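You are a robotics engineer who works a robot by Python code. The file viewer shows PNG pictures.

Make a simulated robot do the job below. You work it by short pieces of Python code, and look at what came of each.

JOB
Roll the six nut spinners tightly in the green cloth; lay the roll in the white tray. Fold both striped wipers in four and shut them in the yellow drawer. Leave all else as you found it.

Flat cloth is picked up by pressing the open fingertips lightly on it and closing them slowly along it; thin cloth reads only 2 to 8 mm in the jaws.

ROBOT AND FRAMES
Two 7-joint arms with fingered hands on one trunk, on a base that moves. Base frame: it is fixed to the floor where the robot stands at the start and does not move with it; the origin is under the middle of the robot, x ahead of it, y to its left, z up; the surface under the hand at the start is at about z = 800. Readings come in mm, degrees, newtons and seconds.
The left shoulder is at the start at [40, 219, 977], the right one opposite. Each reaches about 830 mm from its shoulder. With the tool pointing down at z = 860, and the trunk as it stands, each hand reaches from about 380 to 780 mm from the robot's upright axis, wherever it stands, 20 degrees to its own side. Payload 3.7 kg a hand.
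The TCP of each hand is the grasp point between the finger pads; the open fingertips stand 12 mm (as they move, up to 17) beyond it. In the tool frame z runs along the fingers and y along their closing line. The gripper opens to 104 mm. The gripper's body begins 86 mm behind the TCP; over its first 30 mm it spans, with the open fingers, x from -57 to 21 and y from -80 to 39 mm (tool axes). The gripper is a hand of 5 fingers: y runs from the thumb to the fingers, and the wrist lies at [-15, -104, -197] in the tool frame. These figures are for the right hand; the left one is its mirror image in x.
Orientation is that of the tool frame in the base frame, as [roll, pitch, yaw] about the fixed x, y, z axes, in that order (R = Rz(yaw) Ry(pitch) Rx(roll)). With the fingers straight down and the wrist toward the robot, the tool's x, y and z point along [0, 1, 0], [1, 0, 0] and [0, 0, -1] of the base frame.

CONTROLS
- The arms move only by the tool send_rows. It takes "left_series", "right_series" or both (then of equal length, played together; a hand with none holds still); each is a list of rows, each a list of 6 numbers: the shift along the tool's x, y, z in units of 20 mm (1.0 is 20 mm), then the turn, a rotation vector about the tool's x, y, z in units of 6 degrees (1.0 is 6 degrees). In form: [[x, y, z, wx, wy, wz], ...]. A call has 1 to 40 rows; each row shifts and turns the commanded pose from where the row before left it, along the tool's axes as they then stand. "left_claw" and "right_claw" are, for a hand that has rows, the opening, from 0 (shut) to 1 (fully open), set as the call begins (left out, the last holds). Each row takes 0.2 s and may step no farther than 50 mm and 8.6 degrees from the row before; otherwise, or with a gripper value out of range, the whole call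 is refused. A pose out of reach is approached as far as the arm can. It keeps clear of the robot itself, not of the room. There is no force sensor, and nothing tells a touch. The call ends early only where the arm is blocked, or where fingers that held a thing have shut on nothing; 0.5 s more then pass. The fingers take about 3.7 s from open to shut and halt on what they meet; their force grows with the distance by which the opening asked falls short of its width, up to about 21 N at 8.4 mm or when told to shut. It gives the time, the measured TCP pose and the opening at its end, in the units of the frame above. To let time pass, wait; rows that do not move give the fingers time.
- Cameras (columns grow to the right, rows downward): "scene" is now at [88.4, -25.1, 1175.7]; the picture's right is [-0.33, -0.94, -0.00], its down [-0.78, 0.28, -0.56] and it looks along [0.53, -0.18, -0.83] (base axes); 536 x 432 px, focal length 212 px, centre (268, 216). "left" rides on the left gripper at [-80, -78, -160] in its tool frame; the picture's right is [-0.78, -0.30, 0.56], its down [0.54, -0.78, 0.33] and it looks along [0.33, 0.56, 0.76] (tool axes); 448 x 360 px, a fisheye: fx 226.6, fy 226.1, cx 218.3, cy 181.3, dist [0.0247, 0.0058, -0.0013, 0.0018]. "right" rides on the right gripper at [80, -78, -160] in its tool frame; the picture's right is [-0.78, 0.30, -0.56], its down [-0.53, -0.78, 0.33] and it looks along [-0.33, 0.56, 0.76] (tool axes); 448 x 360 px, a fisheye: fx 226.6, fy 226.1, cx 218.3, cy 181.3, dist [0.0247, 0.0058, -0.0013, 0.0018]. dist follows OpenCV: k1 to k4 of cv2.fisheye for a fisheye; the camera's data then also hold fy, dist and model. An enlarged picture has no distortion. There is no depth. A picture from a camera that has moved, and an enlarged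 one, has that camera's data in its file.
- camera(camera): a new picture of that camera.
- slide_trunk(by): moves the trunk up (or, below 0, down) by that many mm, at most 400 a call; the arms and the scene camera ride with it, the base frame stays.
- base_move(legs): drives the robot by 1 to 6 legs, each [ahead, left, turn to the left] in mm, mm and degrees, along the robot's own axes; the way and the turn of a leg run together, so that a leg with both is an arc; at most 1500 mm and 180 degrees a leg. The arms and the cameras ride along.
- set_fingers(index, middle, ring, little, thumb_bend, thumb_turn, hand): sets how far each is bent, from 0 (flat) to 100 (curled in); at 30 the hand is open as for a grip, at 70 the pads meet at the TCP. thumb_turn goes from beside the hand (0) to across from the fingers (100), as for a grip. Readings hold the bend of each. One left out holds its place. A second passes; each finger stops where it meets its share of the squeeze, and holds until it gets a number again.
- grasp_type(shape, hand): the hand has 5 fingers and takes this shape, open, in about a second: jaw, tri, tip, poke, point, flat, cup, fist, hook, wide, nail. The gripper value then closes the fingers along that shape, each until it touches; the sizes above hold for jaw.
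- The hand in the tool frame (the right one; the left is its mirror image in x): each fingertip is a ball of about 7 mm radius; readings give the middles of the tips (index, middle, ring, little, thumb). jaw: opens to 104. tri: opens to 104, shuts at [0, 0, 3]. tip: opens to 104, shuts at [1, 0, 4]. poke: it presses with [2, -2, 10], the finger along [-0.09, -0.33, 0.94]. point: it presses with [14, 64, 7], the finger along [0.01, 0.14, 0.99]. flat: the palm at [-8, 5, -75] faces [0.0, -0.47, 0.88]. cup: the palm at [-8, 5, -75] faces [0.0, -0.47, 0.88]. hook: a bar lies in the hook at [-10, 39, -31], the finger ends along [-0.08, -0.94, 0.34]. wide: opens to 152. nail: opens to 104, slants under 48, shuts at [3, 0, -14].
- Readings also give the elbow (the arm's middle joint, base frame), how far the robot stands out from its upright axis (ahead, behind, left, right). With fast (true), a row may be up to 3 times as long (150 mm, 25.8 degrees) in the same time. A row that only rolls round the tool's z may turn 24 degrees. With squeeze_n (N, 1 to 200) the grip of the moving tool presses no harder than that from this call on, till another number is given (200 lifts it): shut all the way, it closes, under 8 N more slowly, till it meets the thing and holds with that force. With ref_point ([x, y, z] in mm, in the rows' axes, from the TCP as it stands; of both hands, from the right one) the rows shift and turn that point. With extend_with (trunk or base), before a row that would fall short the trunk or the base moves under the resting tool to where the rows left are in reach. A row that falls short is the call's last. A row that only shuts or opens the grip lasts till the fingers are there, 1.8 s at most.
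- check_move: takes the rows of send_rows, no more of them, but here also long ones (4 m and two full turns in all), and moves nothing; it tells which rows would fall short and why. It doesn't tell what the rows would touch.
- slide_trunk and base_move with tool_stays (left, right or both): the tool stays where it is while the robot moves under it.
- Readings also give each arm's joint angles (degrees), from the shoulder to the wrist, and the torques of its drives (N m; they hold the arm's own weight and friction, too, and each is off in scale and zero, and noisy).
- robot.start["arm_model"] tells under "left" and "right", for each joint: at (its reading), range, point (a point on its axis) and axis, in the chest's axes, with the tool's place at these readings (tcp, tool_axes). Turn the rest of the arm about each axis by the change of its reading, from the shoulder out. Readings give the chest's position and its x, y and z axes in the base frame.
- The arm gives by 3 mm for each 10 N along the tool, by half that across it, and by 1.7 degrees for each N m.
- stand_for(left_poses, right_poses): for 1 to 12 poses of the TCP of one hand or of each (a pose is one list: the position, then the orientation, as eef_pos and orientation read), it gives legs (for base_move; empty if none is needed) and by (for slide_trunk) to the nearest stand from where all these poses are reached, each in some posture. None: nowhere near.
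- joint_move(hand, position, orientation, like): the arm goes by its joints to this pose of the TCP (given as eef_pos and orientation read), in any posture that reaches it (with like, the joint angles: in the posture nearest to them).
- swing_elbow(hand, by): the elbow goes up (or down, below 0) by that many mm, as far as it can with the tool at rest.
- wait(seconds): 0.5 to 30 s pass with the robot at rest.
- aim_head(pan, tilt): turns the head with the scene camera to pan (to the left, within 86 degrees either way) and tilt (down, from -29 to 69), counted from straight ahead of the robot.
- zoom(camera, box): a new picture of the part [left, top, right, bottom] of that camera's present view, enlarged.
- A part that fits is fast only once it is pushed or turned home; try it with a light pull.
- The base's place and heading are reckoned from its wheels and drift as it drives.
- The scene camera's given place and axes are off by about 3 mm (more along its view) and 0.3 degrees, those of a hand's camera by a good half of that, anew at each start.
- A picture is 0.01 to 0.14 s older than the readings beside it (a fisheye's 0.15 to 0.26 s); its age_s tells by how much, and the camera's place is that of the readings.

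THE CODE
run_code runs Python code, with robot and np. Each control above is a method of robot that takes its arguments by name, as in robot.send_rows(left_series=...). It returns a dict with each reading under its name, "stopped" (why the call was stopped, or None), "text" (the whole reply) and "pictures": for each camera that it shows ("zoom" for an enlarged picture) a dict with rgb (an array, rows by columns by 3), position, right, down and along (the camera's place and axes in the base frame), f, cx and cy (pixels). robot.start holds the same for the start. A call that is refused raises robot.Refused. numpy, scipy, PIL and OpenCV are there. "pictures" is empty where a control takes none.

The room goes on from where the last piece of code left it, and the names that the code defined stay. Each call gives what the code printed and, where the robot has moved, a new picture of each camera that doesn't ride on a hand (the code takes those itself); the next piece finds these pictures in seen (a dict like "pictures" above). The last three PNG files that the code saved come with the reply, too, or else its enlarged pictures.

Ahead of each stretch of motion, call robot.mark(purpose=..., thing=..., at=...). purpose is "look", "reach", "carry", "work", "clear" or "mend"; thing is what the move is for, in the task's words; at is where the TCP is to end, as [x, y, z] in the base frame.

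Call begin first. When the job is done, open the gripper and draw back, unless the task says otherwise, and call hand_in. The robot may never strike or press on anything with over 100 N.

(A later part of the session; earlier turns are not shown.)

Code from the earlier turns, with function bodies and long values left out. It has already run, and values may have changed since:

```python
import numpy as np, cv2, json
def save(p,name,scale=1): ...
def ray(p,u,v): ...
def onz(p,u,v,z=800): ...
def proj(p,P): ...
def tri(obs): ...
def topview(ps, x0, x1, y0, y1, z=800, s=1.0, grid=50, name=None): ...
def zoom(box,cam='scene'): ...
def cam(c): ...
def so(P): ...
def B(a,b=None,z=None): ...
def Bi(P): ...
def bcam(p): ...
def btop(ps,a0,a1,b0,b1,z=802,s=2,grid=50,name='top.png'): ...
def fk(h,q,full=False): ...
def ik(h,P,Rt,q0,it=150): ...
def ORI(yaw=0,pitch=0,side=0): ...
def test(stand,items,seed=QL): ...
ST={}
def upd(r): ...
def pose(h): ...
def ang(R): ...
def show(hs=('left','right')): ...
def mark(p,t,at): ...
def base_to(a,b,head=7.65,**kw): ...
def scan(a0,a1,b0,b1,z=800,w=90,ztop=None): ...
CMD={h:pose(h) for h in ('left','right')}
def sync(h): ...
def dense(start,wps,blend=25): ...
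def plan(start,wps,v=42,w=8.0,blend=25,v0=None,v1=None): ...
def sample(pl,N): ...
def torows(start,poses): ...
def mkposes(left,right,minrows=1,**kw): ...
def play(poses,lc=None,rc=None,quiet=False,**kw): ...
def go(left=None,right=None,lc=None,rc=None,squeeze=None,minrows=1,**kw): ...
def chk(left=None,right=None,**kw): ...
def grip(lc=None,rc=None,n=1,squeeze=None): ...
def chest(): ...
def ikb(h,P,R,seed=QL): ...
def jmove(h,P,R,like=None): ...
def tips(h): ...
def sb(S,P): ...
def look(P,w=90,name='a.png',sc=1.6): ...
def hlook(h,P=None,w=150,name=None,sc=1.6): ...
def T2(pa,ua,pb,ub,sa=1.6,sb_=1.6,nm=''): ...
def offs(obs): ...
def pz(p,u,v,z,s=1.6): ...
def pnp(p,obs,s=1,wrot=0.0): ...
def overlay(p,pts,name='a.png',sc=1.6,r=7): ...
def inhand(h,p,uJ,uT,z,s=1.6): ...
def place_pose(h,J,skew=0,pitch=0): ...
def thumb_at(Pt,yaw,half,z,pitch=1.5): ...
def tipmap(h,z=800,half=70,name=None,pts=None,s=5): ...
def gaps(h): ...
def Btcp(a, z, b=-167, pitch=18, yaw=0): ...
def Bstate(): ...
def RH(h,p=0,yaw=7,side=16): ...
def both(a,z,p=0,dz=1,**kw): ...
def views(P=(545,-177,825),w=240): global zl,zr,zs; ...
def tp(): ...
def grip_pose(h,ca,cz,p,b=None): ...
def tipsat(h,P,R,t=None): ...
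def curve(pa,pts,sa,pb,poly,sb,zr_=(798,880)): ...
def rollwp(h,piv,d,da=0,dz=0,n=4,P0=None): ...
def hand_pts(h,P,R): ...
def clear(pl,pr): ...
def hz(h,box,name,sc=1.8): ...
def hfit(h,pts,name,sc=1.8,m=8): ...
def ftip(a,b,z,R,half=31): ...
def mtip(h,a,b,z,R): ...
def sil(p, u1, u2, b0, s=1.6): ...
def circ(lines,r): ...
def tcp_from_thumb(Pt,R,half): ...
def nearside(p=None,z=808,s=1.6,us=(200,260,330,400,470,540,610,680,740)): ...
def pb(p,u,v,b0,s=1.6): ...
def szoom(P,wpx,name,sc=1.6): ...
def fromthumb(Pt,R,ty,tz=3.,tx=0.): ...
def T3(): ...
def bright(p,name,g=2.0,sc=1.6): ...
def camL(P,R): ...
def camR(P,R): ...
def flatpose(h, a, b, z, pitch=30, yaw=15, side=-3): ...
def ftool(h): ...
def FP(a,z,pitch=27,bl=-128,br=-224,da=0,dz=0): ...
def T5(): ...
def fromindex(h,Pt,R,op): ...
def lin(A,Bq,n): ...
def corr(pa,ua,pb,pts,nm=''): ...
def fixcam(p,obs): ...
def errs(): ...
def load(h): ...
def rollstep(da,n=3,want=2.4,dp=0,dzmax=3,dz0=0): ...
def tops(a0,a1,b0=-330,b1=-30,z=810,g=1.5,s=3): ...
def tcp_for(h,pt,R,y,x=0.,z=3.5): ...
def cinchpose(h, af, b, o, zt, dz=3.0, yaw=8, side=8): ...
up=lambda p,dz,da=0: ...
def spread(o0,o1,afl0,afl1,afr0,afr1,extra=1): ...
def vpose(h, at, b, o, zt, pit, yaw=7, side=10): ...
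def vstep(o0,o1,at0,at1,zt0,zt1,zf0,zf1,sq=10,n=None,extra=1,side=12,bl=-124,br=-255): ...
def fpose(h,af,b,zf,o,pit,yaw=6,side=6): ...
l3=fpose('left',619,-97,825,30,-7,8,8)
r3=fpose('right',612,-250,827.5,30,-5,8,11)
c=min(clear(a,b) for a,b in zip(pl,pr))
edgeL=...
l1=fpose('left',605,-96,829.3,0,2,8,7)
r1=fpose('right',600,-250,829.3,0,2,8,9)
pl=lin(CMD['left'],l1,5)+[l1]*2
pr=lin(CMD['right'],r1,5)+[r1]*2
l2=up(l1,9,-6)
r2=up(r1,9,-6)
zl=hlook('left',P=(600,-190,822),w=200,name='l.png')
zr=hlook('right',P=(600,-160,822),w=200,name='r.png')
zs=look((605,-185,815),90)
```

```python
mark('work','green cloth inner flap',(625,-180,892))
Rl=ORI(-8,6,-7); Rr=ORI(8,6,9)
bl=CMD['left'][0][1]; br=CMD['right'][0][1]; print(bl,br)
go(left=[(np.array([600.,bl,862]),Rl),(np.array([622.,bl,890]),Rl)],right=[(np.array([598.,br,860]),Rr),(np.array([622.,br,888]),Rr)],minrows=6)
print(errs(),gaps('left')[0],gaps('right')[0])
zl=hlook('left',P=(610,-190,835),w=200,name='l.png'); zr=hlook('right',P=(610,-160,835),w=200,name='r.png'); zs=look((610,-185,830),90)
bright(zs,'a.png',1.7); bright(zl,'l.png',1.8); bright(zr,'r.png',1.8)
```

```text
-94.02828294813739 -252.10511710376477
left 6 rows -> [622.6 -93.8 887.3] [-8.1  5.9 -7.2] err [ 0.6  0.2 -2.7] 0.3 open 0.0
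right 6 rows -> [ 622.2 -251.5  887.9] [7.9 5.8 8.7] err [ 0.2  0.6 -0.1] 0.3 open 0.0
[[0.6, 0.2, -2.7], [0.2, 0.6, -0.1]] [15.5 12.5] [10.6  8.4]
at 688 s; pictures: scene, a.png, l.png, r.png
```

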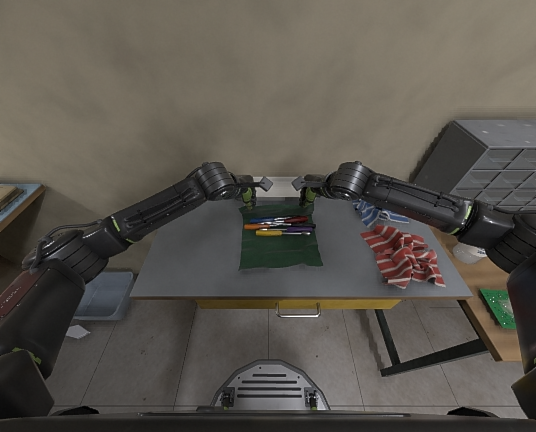

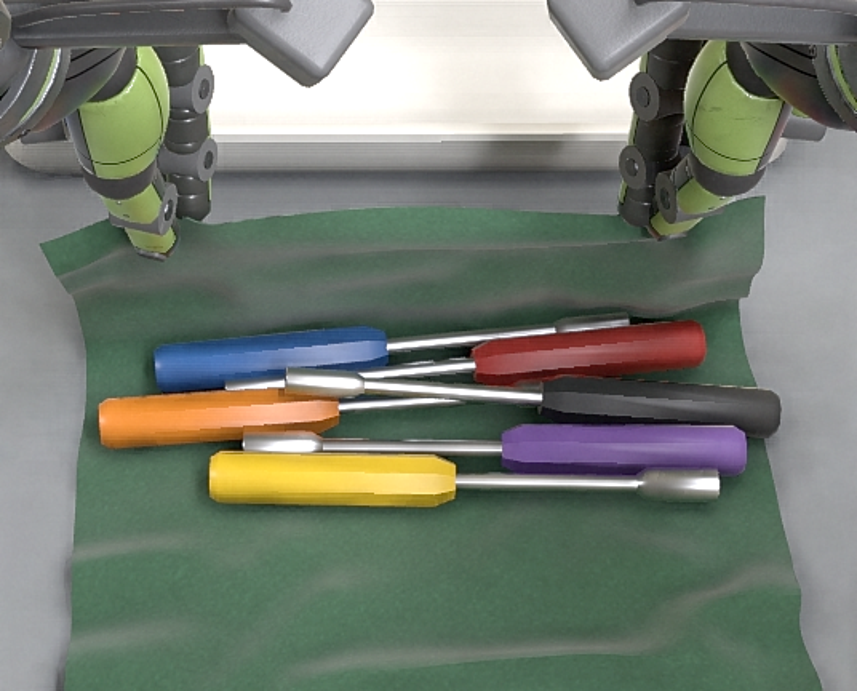

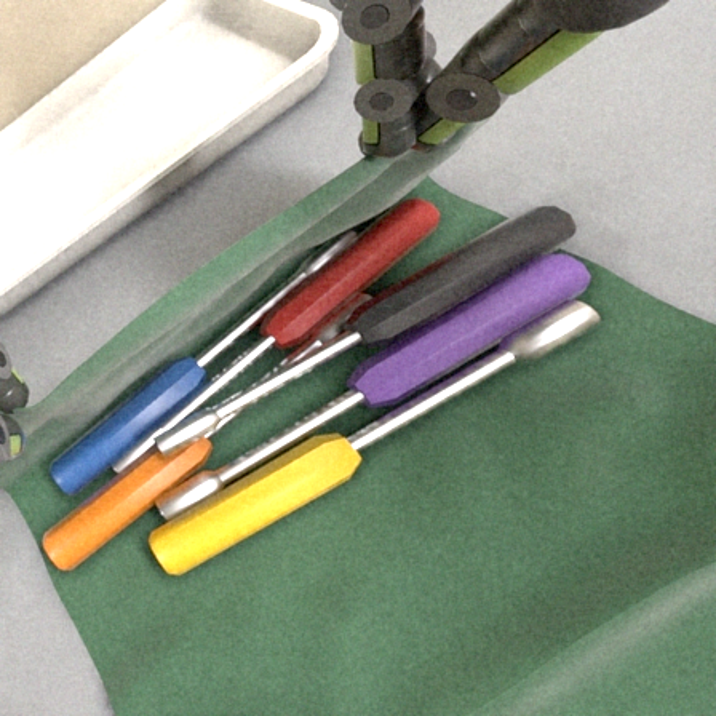

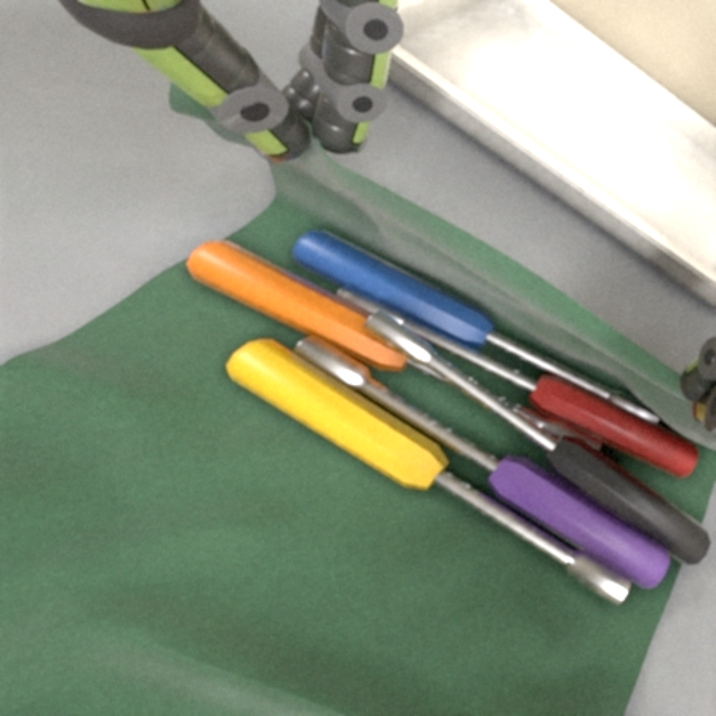

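```python
mark('work','green cloth inner flap',(620,-175,918))
go(left=[(np.array([620.,bl,916]),Rl)],right=[(np.array([620.,br,917]),Rr)],minrows=4)
print(errs(),gaps('left')[0],gaps('right')[0])
zl=hlook('left',P=(605,-190,830),w=170,name='l.png'); zr=hlook('right',P=(605,-160,830),w=170,name='r.png'); zs=look((610,-185,835),90)
bright(zs,'a.png',1.7); bright(zl,'l.png',1.8); bright(zr,'r.png',1.8)
print('yellow front',pz(zs,330,505,805).round(0))
```

```text
left 4 rows -> [620.6 -94.1 913.7] [-8.1  5.9 -7.2] err [ 0.6 -0.  -2.3] 0.3 open 0.0
right 4 rows -> [ 620.  -251.6  917.1] [7.9 5.9 8.5] err [0.  0.5 0.1] 0.5 open 0.0
[[0.6, -0.0, -2.3], [0.0, 0.5, 0.1]] [15.5 12.5] [10.6  8.4]
yellow front [ 568. -150.  805.]
at 689 s; pictures: scene, a.png, l.png, r.png
```

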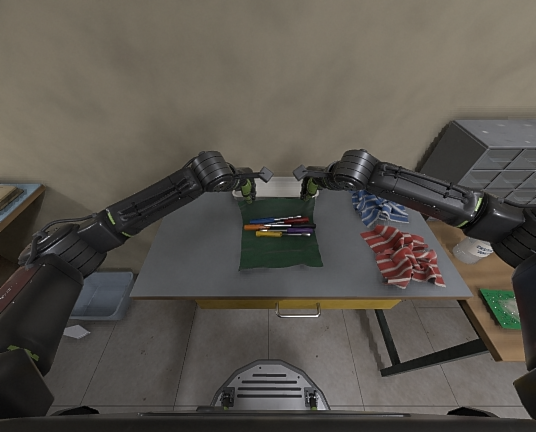

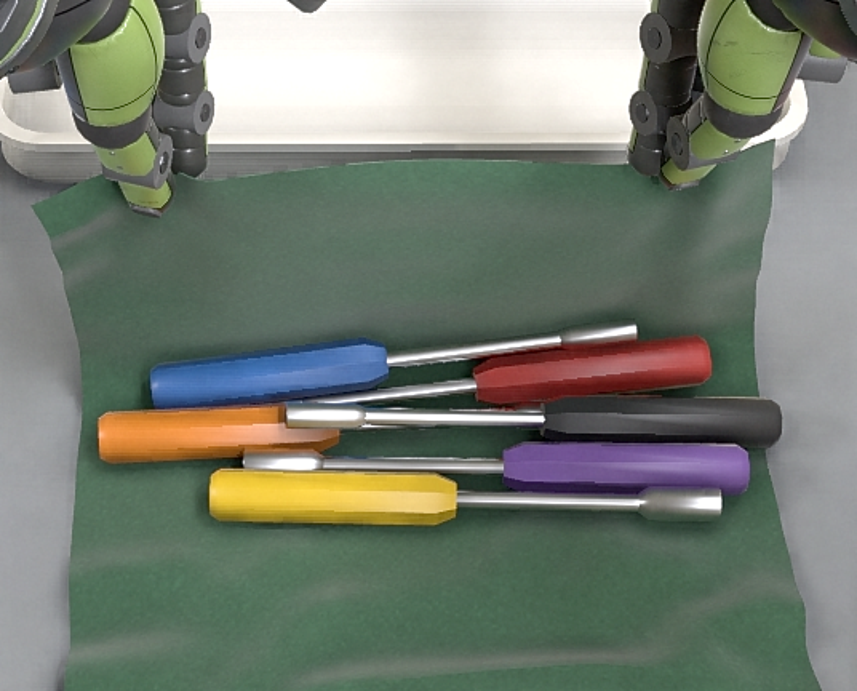

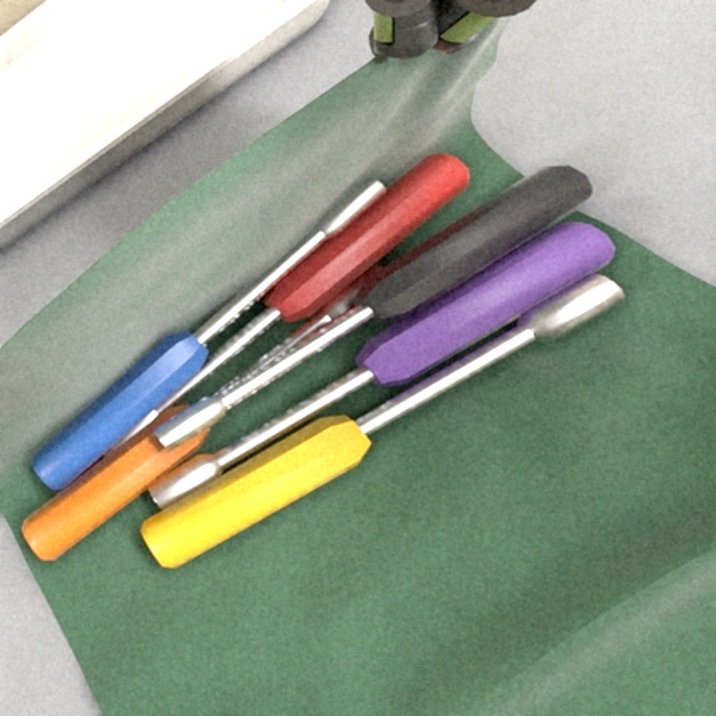

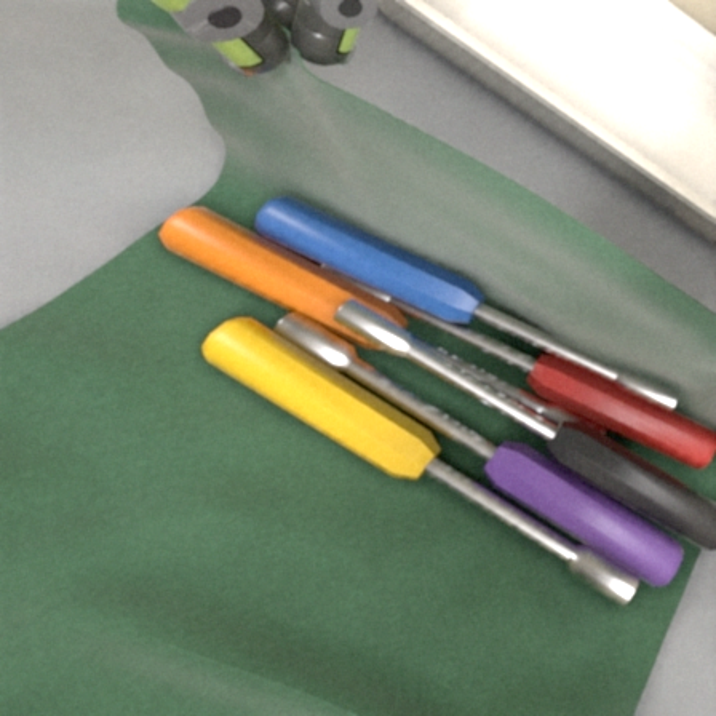

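```python
mark('work','green cloth inner flap',(622,-175,938))
go(left=[(np.array([622.,bl,932]),Rl)],right=[(np.array([622.,br,941]),Rr)],minrows=4)
print(errs(),gaps('left')[0],gaps('right')[0])
zl=hlook('left',P=(605,-190,830),w=160,name='l.png'); zr=hlook('right',P=(605,-160,830),w=160,name='r.png'); zs=look((610,-185,835),90)
bright(zs,'a.png',1.7); bright(zl,'l.png',1.8); bright(zr,'r.png',1.8)
```

```text
left 4 rows -> [622.2 -94.  929.5] [-8.1  5.9 -7.2] err [ 0.2  0.1 -2.5] 0.3 open 0.0
right 4 rows -> [ 622.  -251.3  941. ] [8.  5.8 8.6] err [-0.   0.8  0. ] 0.4 open 0.0
[[0.2, 0.1, -2.5], [-0.0, 0.8, 0.0]] [15.5 12.5] [10.6  8.2]
at 691 s; pictures: scene, a.png, l.png, r.png
```

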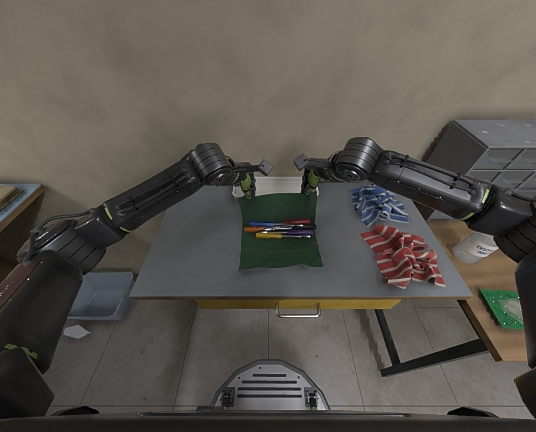

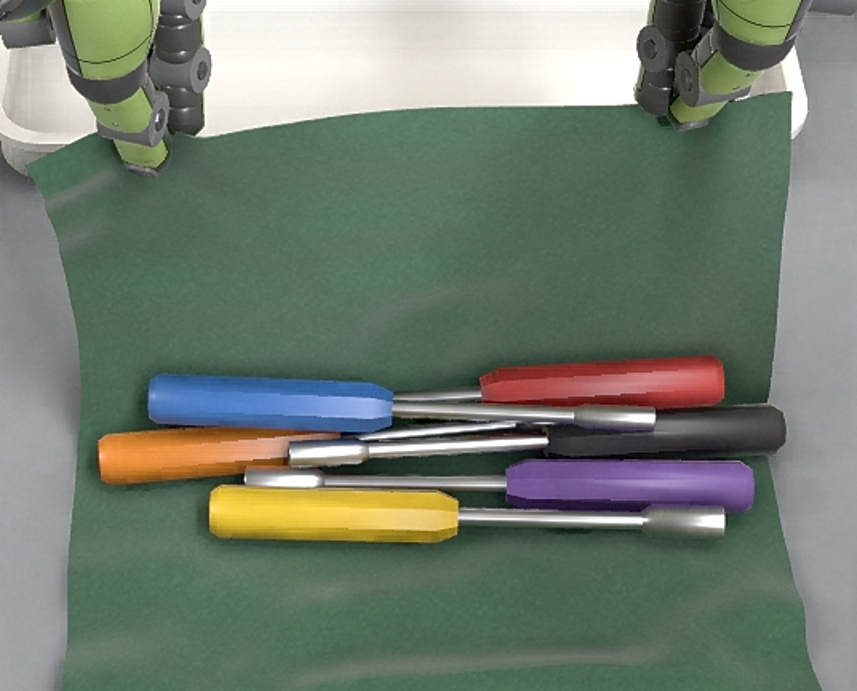

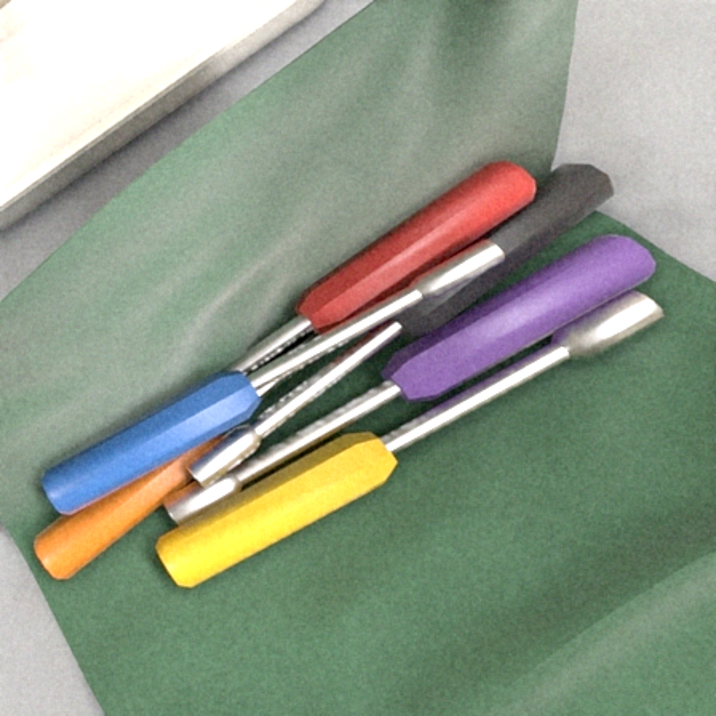

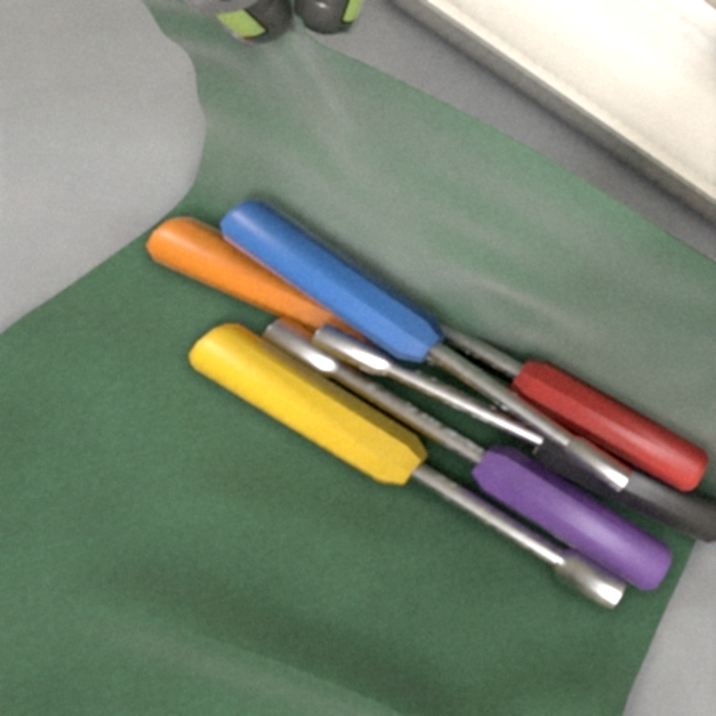

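```python
print('yellow front',pz(zs,330,541,805).round(0),pz(zs,680,537,804).round(0))
mark('work','green cloth inner flap',(537,-182,814))
le=cinchpose('left',544,-110,0,809.5,dz=3.5); re=cinchpose('right',546,-256,0,809.5,dz=3.5)
print(le[0].round(1),re[0].round(1),ang(le[1]))
Lw=[(np.array([616.,-96,918]),ORI(-8,8,-8)),(np.array([590.,-100,895]),ORI(-8,12,-8)),(np.array([560.,-104,866]),ORI(-8,16,-8)),(np.array([541.,-108,838]),le[1]),le]
Rw=[(np.array([616.,-252,924]),ORI(8,8,8)),(np.array([590.,-254,899]),ORI(8,12,8)),(np.array([560.,-256,867]),ORI(8,16,8)),(np.array([543.,-257,837]),re[1]),re]
c=min(clear(a,b) for a,b in zip(Lw,Rw)); print(c); assert c>-5
go(left=Lw,right=Rw,minrows=13)
T3(); print('load',load('left').round(1),load('right').round(1),gaps('left')[0],gaps('right')[0])
views((590,-177,818),220); bright(zs,'a.png',1.5); bright(zl,'l.png',1.5); bright(zr,'r.png',1.5)
```

```text
yellow front [ 553. -150.  805.] [ 556. -267.  804.]
[ 535.4 -108.   816.6] [ 537.2 -258.   815.1] [-8.  20.6 -8. ]
17.52198550850227
left 13 rows -> [ 535.  -107.8  815.6] [-7.7 20.3 -8.3] err [-0.4  0.2 -1. ] 0.4 open 0.0
right 13 rows -> [ 537.4 -257.1  814.9] [ 8.1 20.5  7.9] err [ 0.1  0.9 -0.2] 0.1 open 0.0
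L [[537.4, -117.4, 814.3], [539.5, -101.4, 811.2], [530.0, -108.5, 809.8]] 0.0 
R [[536.9, -247.5, 813.3], [540.6, -264.6, 809.4], [534.8, -256.5, 811.0]] 0.0
load [-0.2  0.5  0.9] [0.1 0.6 0.2] [12.4 12. ] [ 9.6 10.1]
at 695 s; pictures: scene, a.png, l.png, r.png
```

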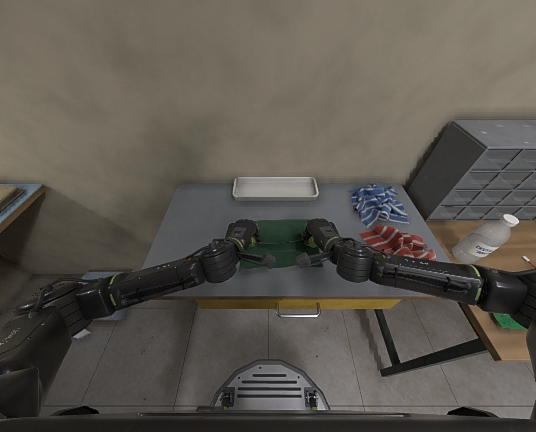

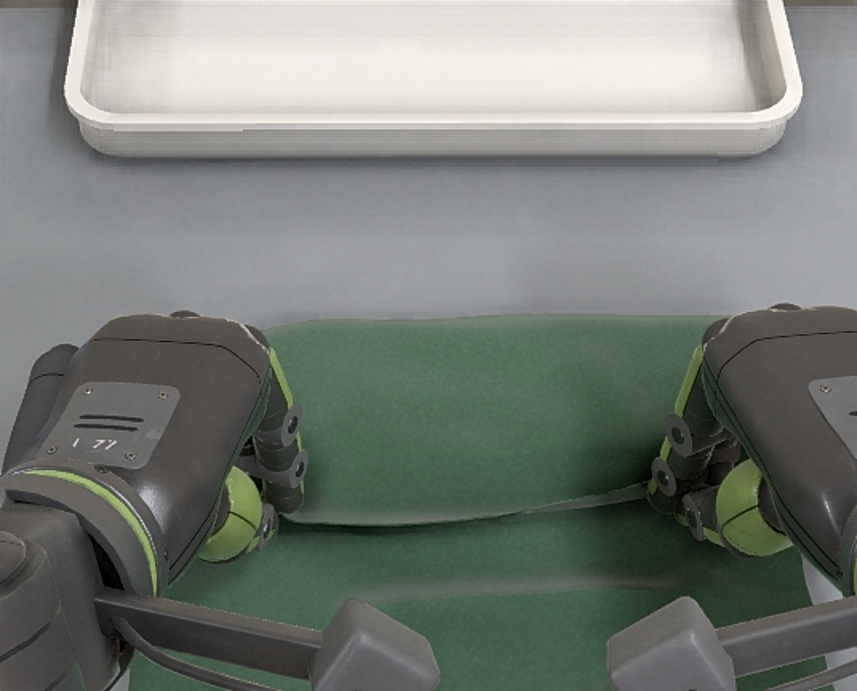

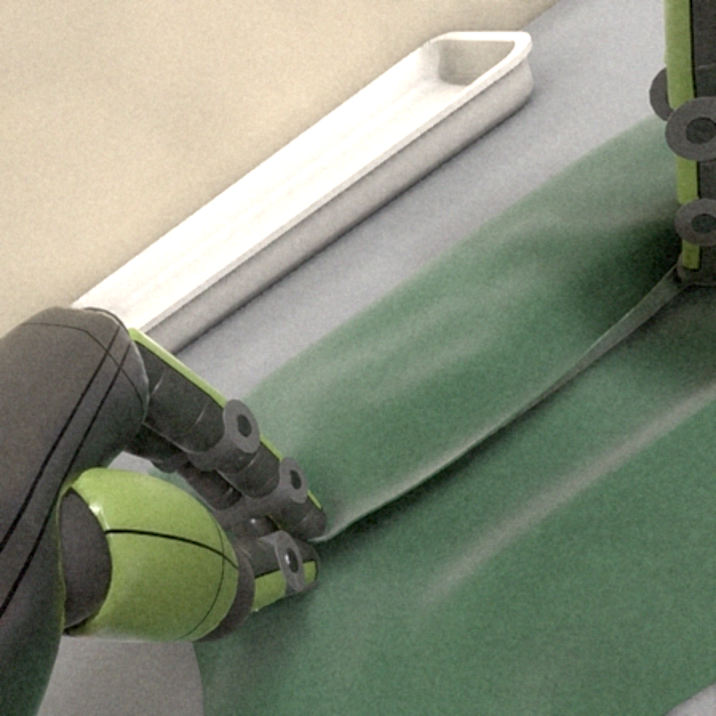

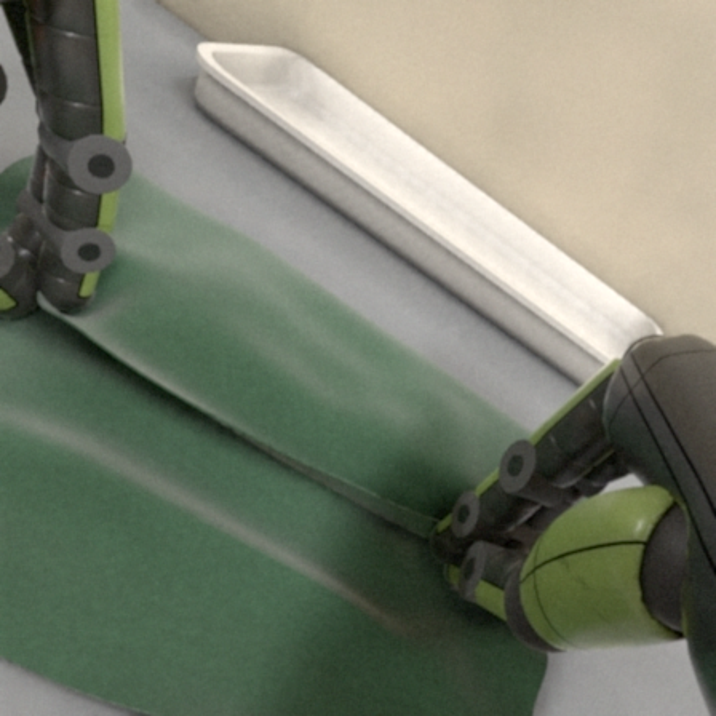

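```python
for u,v in [(330,319),(450,318),(560,312),(690,316)]: print('rear',pz(zs,u,v,812).round(0))
mark('work','green cloth roll',(548,-182,813))
ZL,ZR=806.6,806.2
def spread(o0,o1,afl0,afl1,afr0,afr1,extra=1,bl=-112,br=-256,dz=3.5):
    n=int(np.ceil((o1-o0)/5.6)); pl=[];pr=[]
    for k in range(1,n+1):
        t=k/n; o=o0+(o1-o0)*t
        pl.append(cinchpose('left',afl0+(afl1-afl0)*t,bl,o,ZL,dz=dz)); pr.append(cinchpose('right',afr0+(afr1-afr0)*t,br,o,ZR,dz=dz+0.5))
    c=min(clear(a,b) for a,b in zip(pl,pr)); assert c>-9,c
    play({'left':pl+pl[-1:]*extra,'right':pr+pr[-1:]*extra},lc=o1,rc=o1,quiet=True)
    T3(); print('load',load('left').round(1),load('right').round(1))
spread(0,26,544,566,546,568)
views((600,-177,818),220); bright(zs,'a.png',1.5); bright(zl,'l.png',1.5); bright(zr,'r.png',1.5)
```

```text
rear [ 626. -133.  812.]
rear [ 627. -180.  812.]
rear [ 630. -224.  812.]
rear [ 628. -276.  812.]
L [[562.2, -118.4, 811.9], [562.8, -101.6, 809.3], [532.9, -107.3, 809.2]] 21.8 
R [[563.0, -248.7, 812.4], [567.2, -265.2, 810.2], [536.2, -259.3, 808.6]] 22.6
load [ 0.1  0.8 -0.2] [1.2 0.9 0.1]
at 697 s; pictures: scene, a.png, l.png, r.png
```

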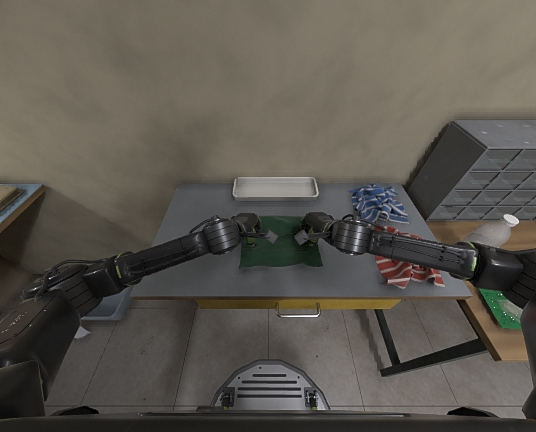

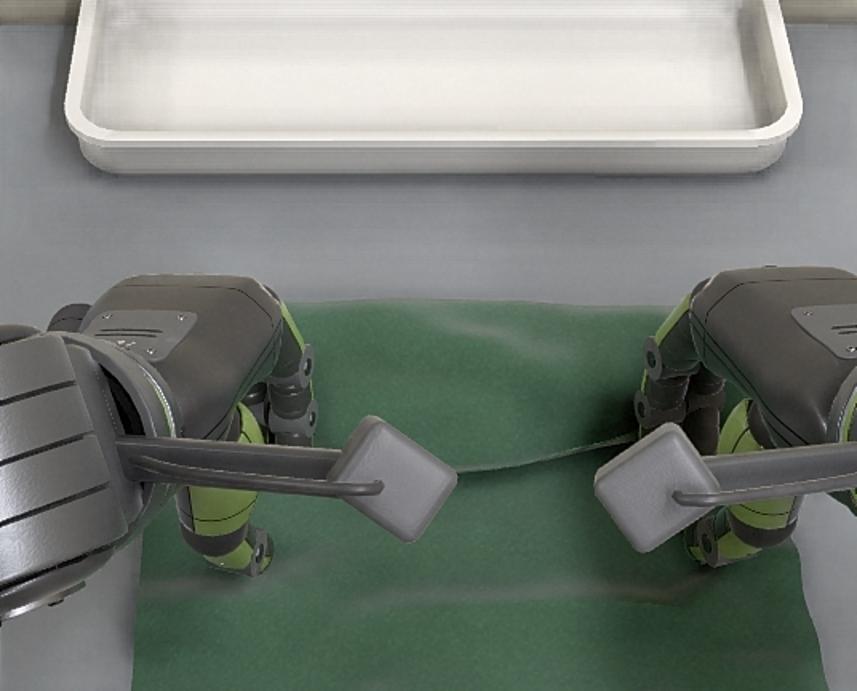

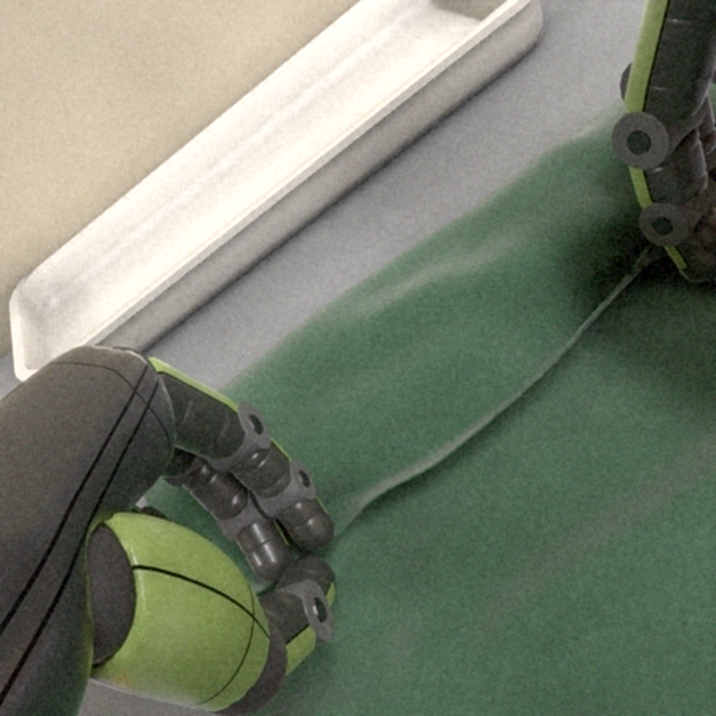

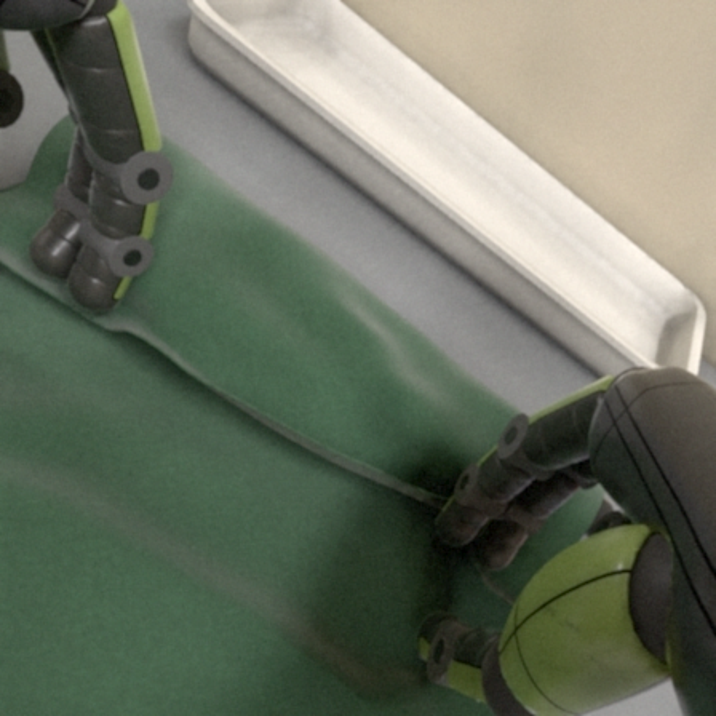

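```python
for u,v in [(300,301),(400,298),(520,302),(660,306)]: print('rear',pz(zs,u,v,812).round(0))
for u,v in [(470,470),(560,456),(630,439)]: print('edge',pz(zs,u,v,808).round(0))
z2=look((500,-185,803),110,'b.png'); print(nearside(z2,802))
print(ST['left_fingertips'],ST['right_fingertips'])
z1=hlook('left',P=(580,-255,815),w=70,name='l.png'); bright(z1,'l.png',2.2)
```

```text
rear [ 645. -120.  812.]
rear [ 647. -161.  812.]
rear [ 645. -209.  812.]
rear [ 642. -265.  812.]
edge [ 564. -186.  808.]
edge [ 570. -220.  808.]
edge [ 578. -247.  808.]
[[456.0, -98.0], [462.0, -120.0], [457.0, -146.0], [456.0, -172.0], [456.0, -198.0], [464.0, -225.0], [474.0, -252.0], [457.0, -276.0], [456.0, -298.0]]
[[-7.8, 18.6, 3.5], [9.1, 16.5, 3.4], [24.7, -7.0, -58.2], [36.1, -8.3, -63.6], [-1.1, -12.1, 1.2]] [[7.3, 16.2, 3.0], [-9.8, 17.6, 3.1], [-25.5, -6.7, -56.8], [-36.5, -8.5, -64.7], [0.7, -12.1, 1.6]]
at 698 s; pictures: b.png, l.png
```

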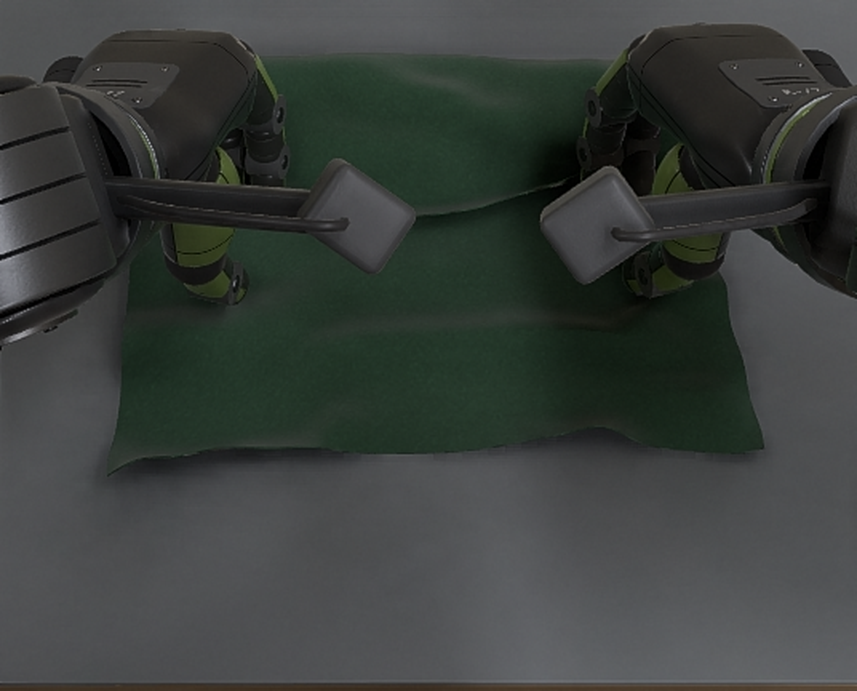

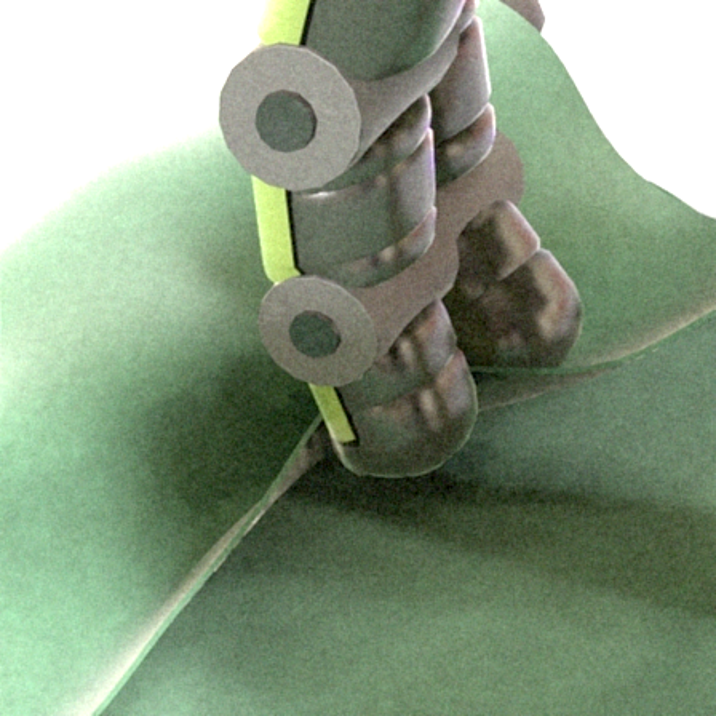

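```python
r=robot.camera(camera='scene'); print([k for k in r.keys()])
if 'left_fingertips' in r:
    upd(r); T3(); print(ST['left_fingertips'],ST['right_fingertips'],load('left').round(1),load('right').round(1))
```

```text
['stopped', 'text', 'taken', 'pictures']
at 698 s; pictures: none, as the robot has not moved
```

```python
spread(26,40,566,578,568,580,extra=2)
print(ST['left_fingertips'],ST['right_fingertips'])
views((605,-177,818),220); bright(zs,'a.png',1.5); bright(zl,'l.png',1.5); bright(zr,'r.png',1.5)
def farside(p=None,z=812,s=1.6,us=(300,370,440,510,580,640)):
    p=p or zs
    im=p['rgb'].astype(int); g=(im[...,1]-im[...,0]>10)&(im[...,1]-im[...,2]>4)
    out=[]
    for u in us:
        col=np.where(g[:,int(u/s)])[0]
        if len(col): out.append(pz(p,u,(col.min())*s,z,s)[:2].round(0).tolist())
    return out
print(farside(us=(330,400,470,540,600)))
```

```text
L [[567.5, -116.9, 812.7], [571.7, -101.3, 809.5], [533.7, -105.2, 809.8]] 28.9 
R [[574.0, -248.9, 814.1], [578.0, -264.0, 811.3], [530.4, -261.5, 808.7]] 35.1
load [-0.1  1.1 -0.1] [0.4 0.6 1.4]
[[-7.6, 19.0, 2.1], [8.8, 20.6, 3.2], [24.9, -7.5, -61.2], [35.7, -7.3, -66.8], [-1.0, -16.3, 0.7]] [[7.4, 23.0, 2.9], [-8.4, 24.4, 3.7], [-24.2, -7.2, -58.2], [-36.5, -8.5, -64.7], [1.2, -22.3, 2.0]]
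[[651.0, -132.0], [652.0, -161.0], [652.0, -189.0], [647.0, -217.0], [650.0, -242.0]]
at 700 s; pictures: scene, a.png, l.png, r.png
```

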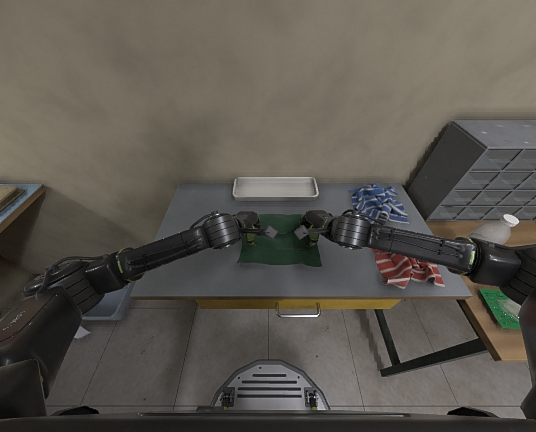

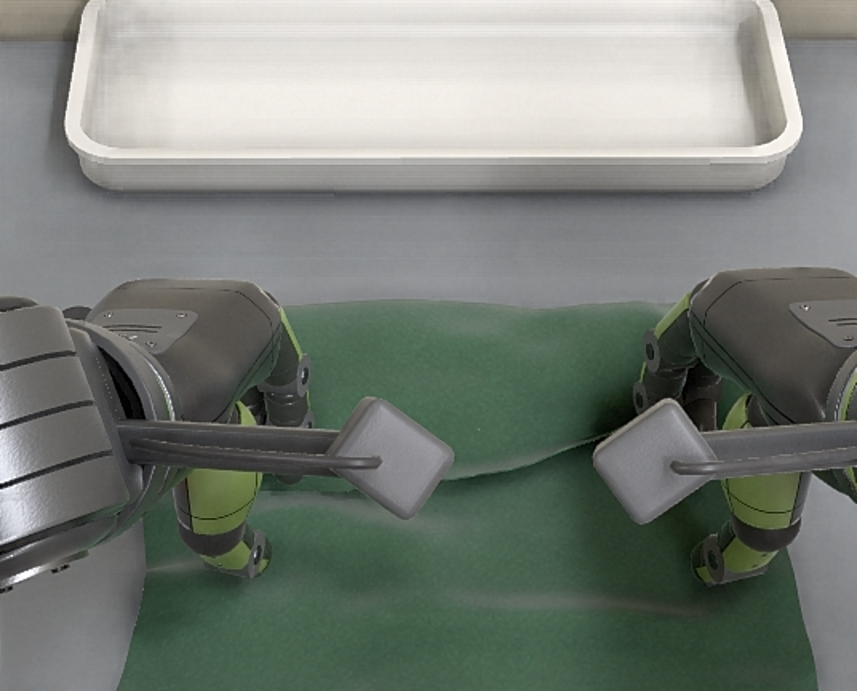

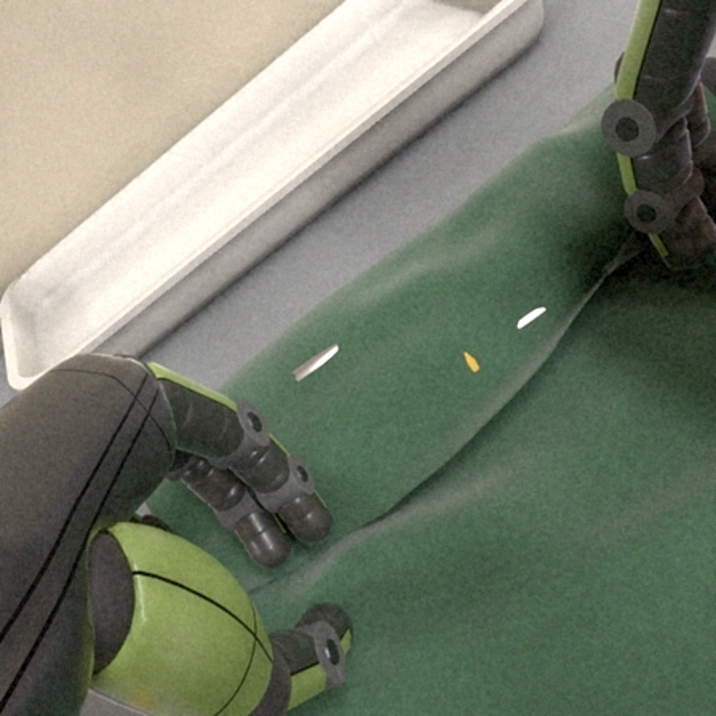

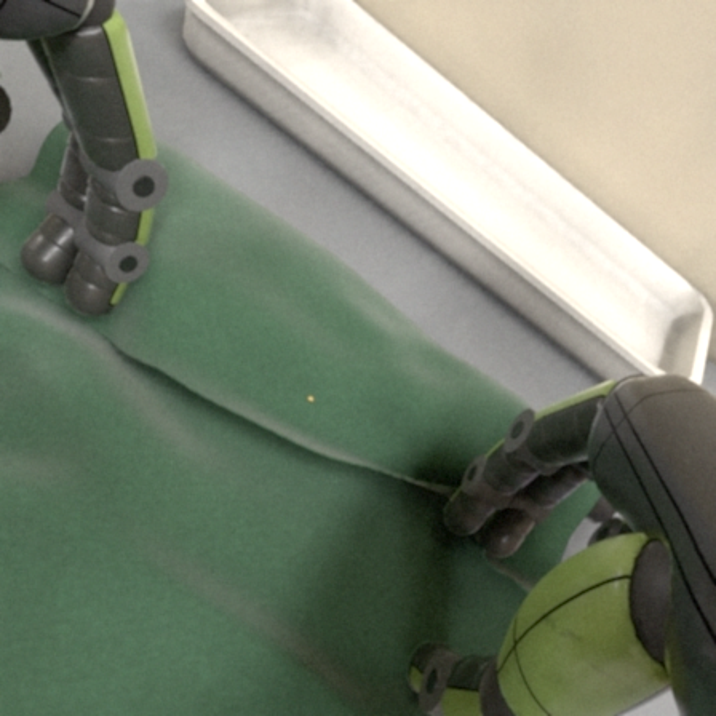

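```python
mark('reach','green cloth tail corners',(475,-185,845))
A=CMD['left'];Bq=CMD['right']
l1=(A[0]+np.array([-6,0,3.5]),ORI(-8,2,-8)); r1=(Bq[0]+np.array([-6,0,3.5]),ORI(8,2,8))
l2=up(l1,3,-28); r2=up(r1,3,-28)
l3=(np.array([470.,-92,850]),ORI(-4,2,-3)); r3=(np.array([470.,-270,848]),ORI(4,2,3))
pl=lin(A,l1,2)+lin(l1,l2,3)+lin(l2,l3,5); pr=lin(Bq,r1,2)+lin(r1,r2,3)+lin(r2,r3,5)
play({'left':pl,'right':pr},lc=30,rc=30,quiet=True); T3()
views((530,-185,808),300); zs=look((540,-185,803),120); tops(400,700,-340,-30,z=802,s=2.6)
```

```text
STOPPED: stopped in row 5 (right hand): the held thing left the tool; the commanded pose is now the measured one
L [[542.4, -117.7, 815.3], [544.9, -101.3, 813.0], [498.6, -104.1, 814.5]] 28.9 
R [[544.2, -247.7, 815.8], [547.3, -265.2, 813.8], [501.7, -262.8, 814.2]] 29.6
at 701 s; pictures: scene, t1.png, t2.png, t3.png
```

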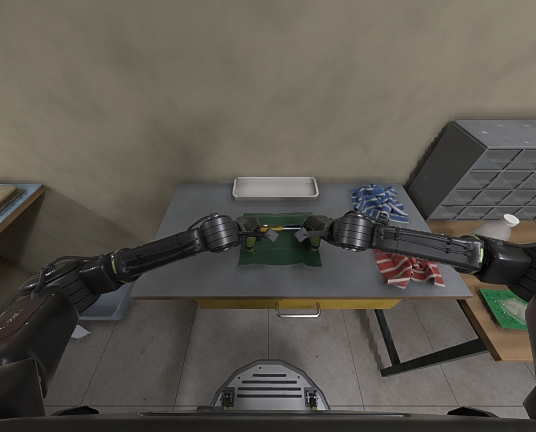

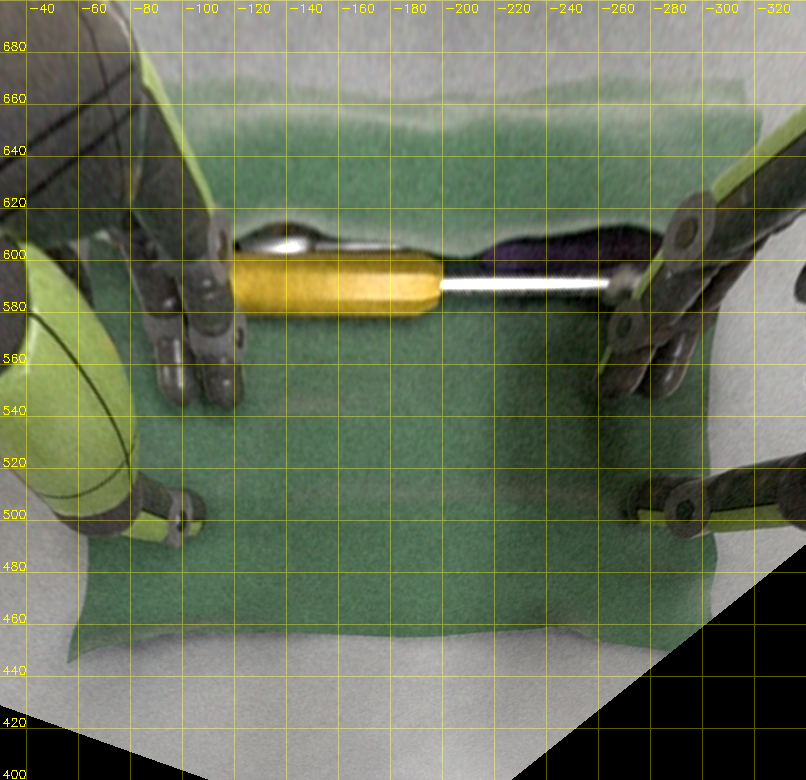

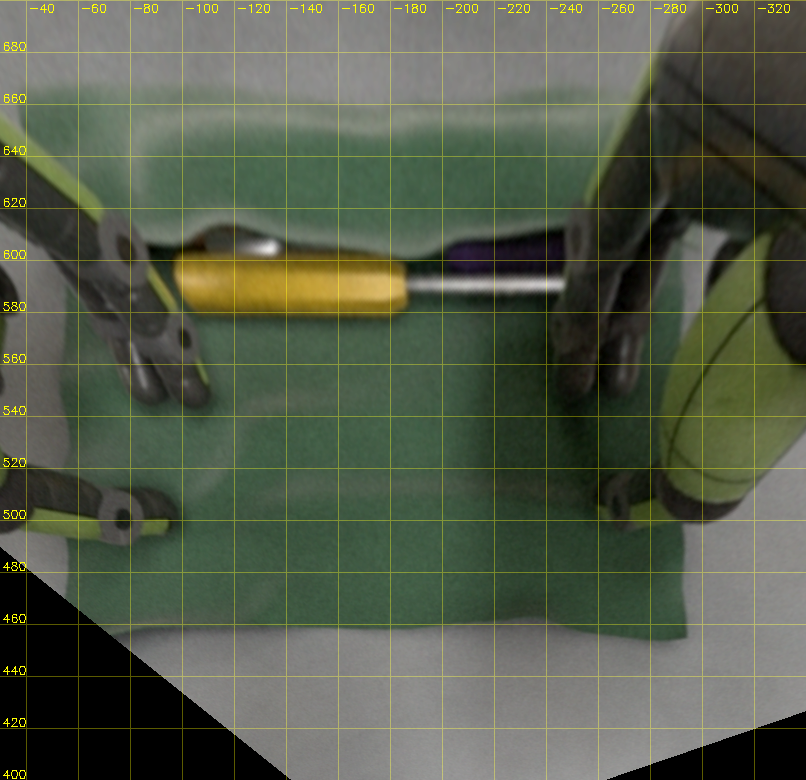

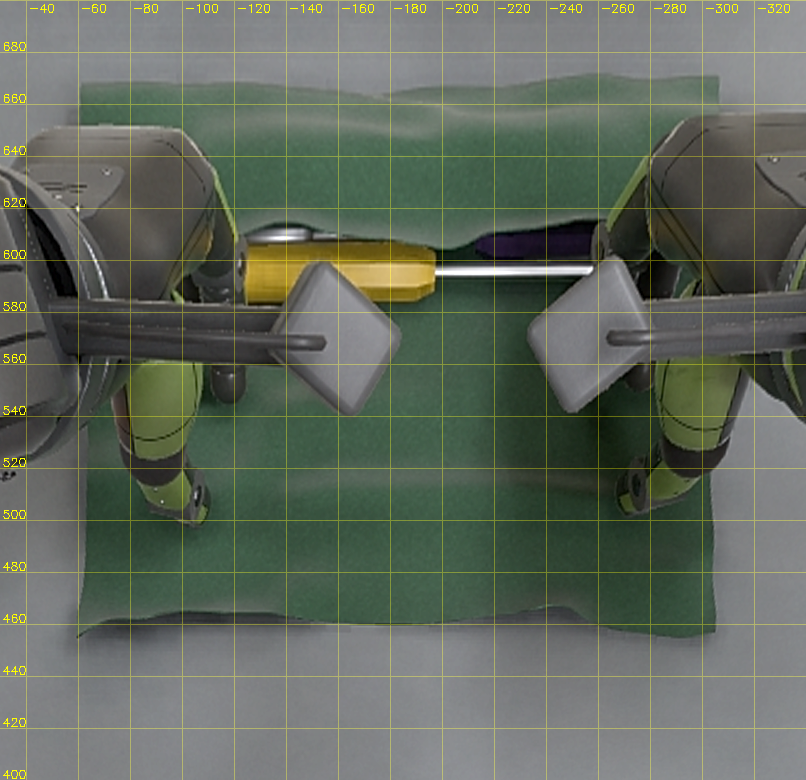

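```python
mark('mend','green cloth inner flap',(598,-178,846))
l2=fpose('left',619,-97,848,30,0,8,8); r2=fpose('right',614,-250,848,30,0,8,10)
l1=up(CMD['left'],26,4); r1=up(CMD['right'],26,4)
pl=lin(CMD['left'],l1,3)+lin(l1,l2,5); pr=lin(CMD['right'],r1,3)+lin(r1,r2,5)
c=min(clear(a,b) for a,b in zip(pl,pr)); print(c); assert c>-8
play({'left':pl,'right':pr},quiet=True); T3(); print(errs())
zl=hlook('left',P=(605,-190,822),w=200,name='l.png'); zr=hlook('right',P=(605,-160,822),w=200,name='r.png'); zs=look((605,-185,815),90)
bright(zs,'a.png',1.7); bright(zl,'l.png',1.8); bright(zr,'r.png',1.8)
```

```text
11.144228679275685
L [[617.0, -104.4, 850.7], [619.3, -88.0, 848.4], [573.1, -91.0, 851.3]] 28.9 
R [[610.2, -242.3, 849.6], [613.1, -259.7, 847.0], [567.6, -257.2, 849.3]] 29.6
[[-0.1, -0.2, -0.1], [-0.7, 0.0, -0.2]]
at 704 s; pictures: scene, a.png, l.png, r.png
```

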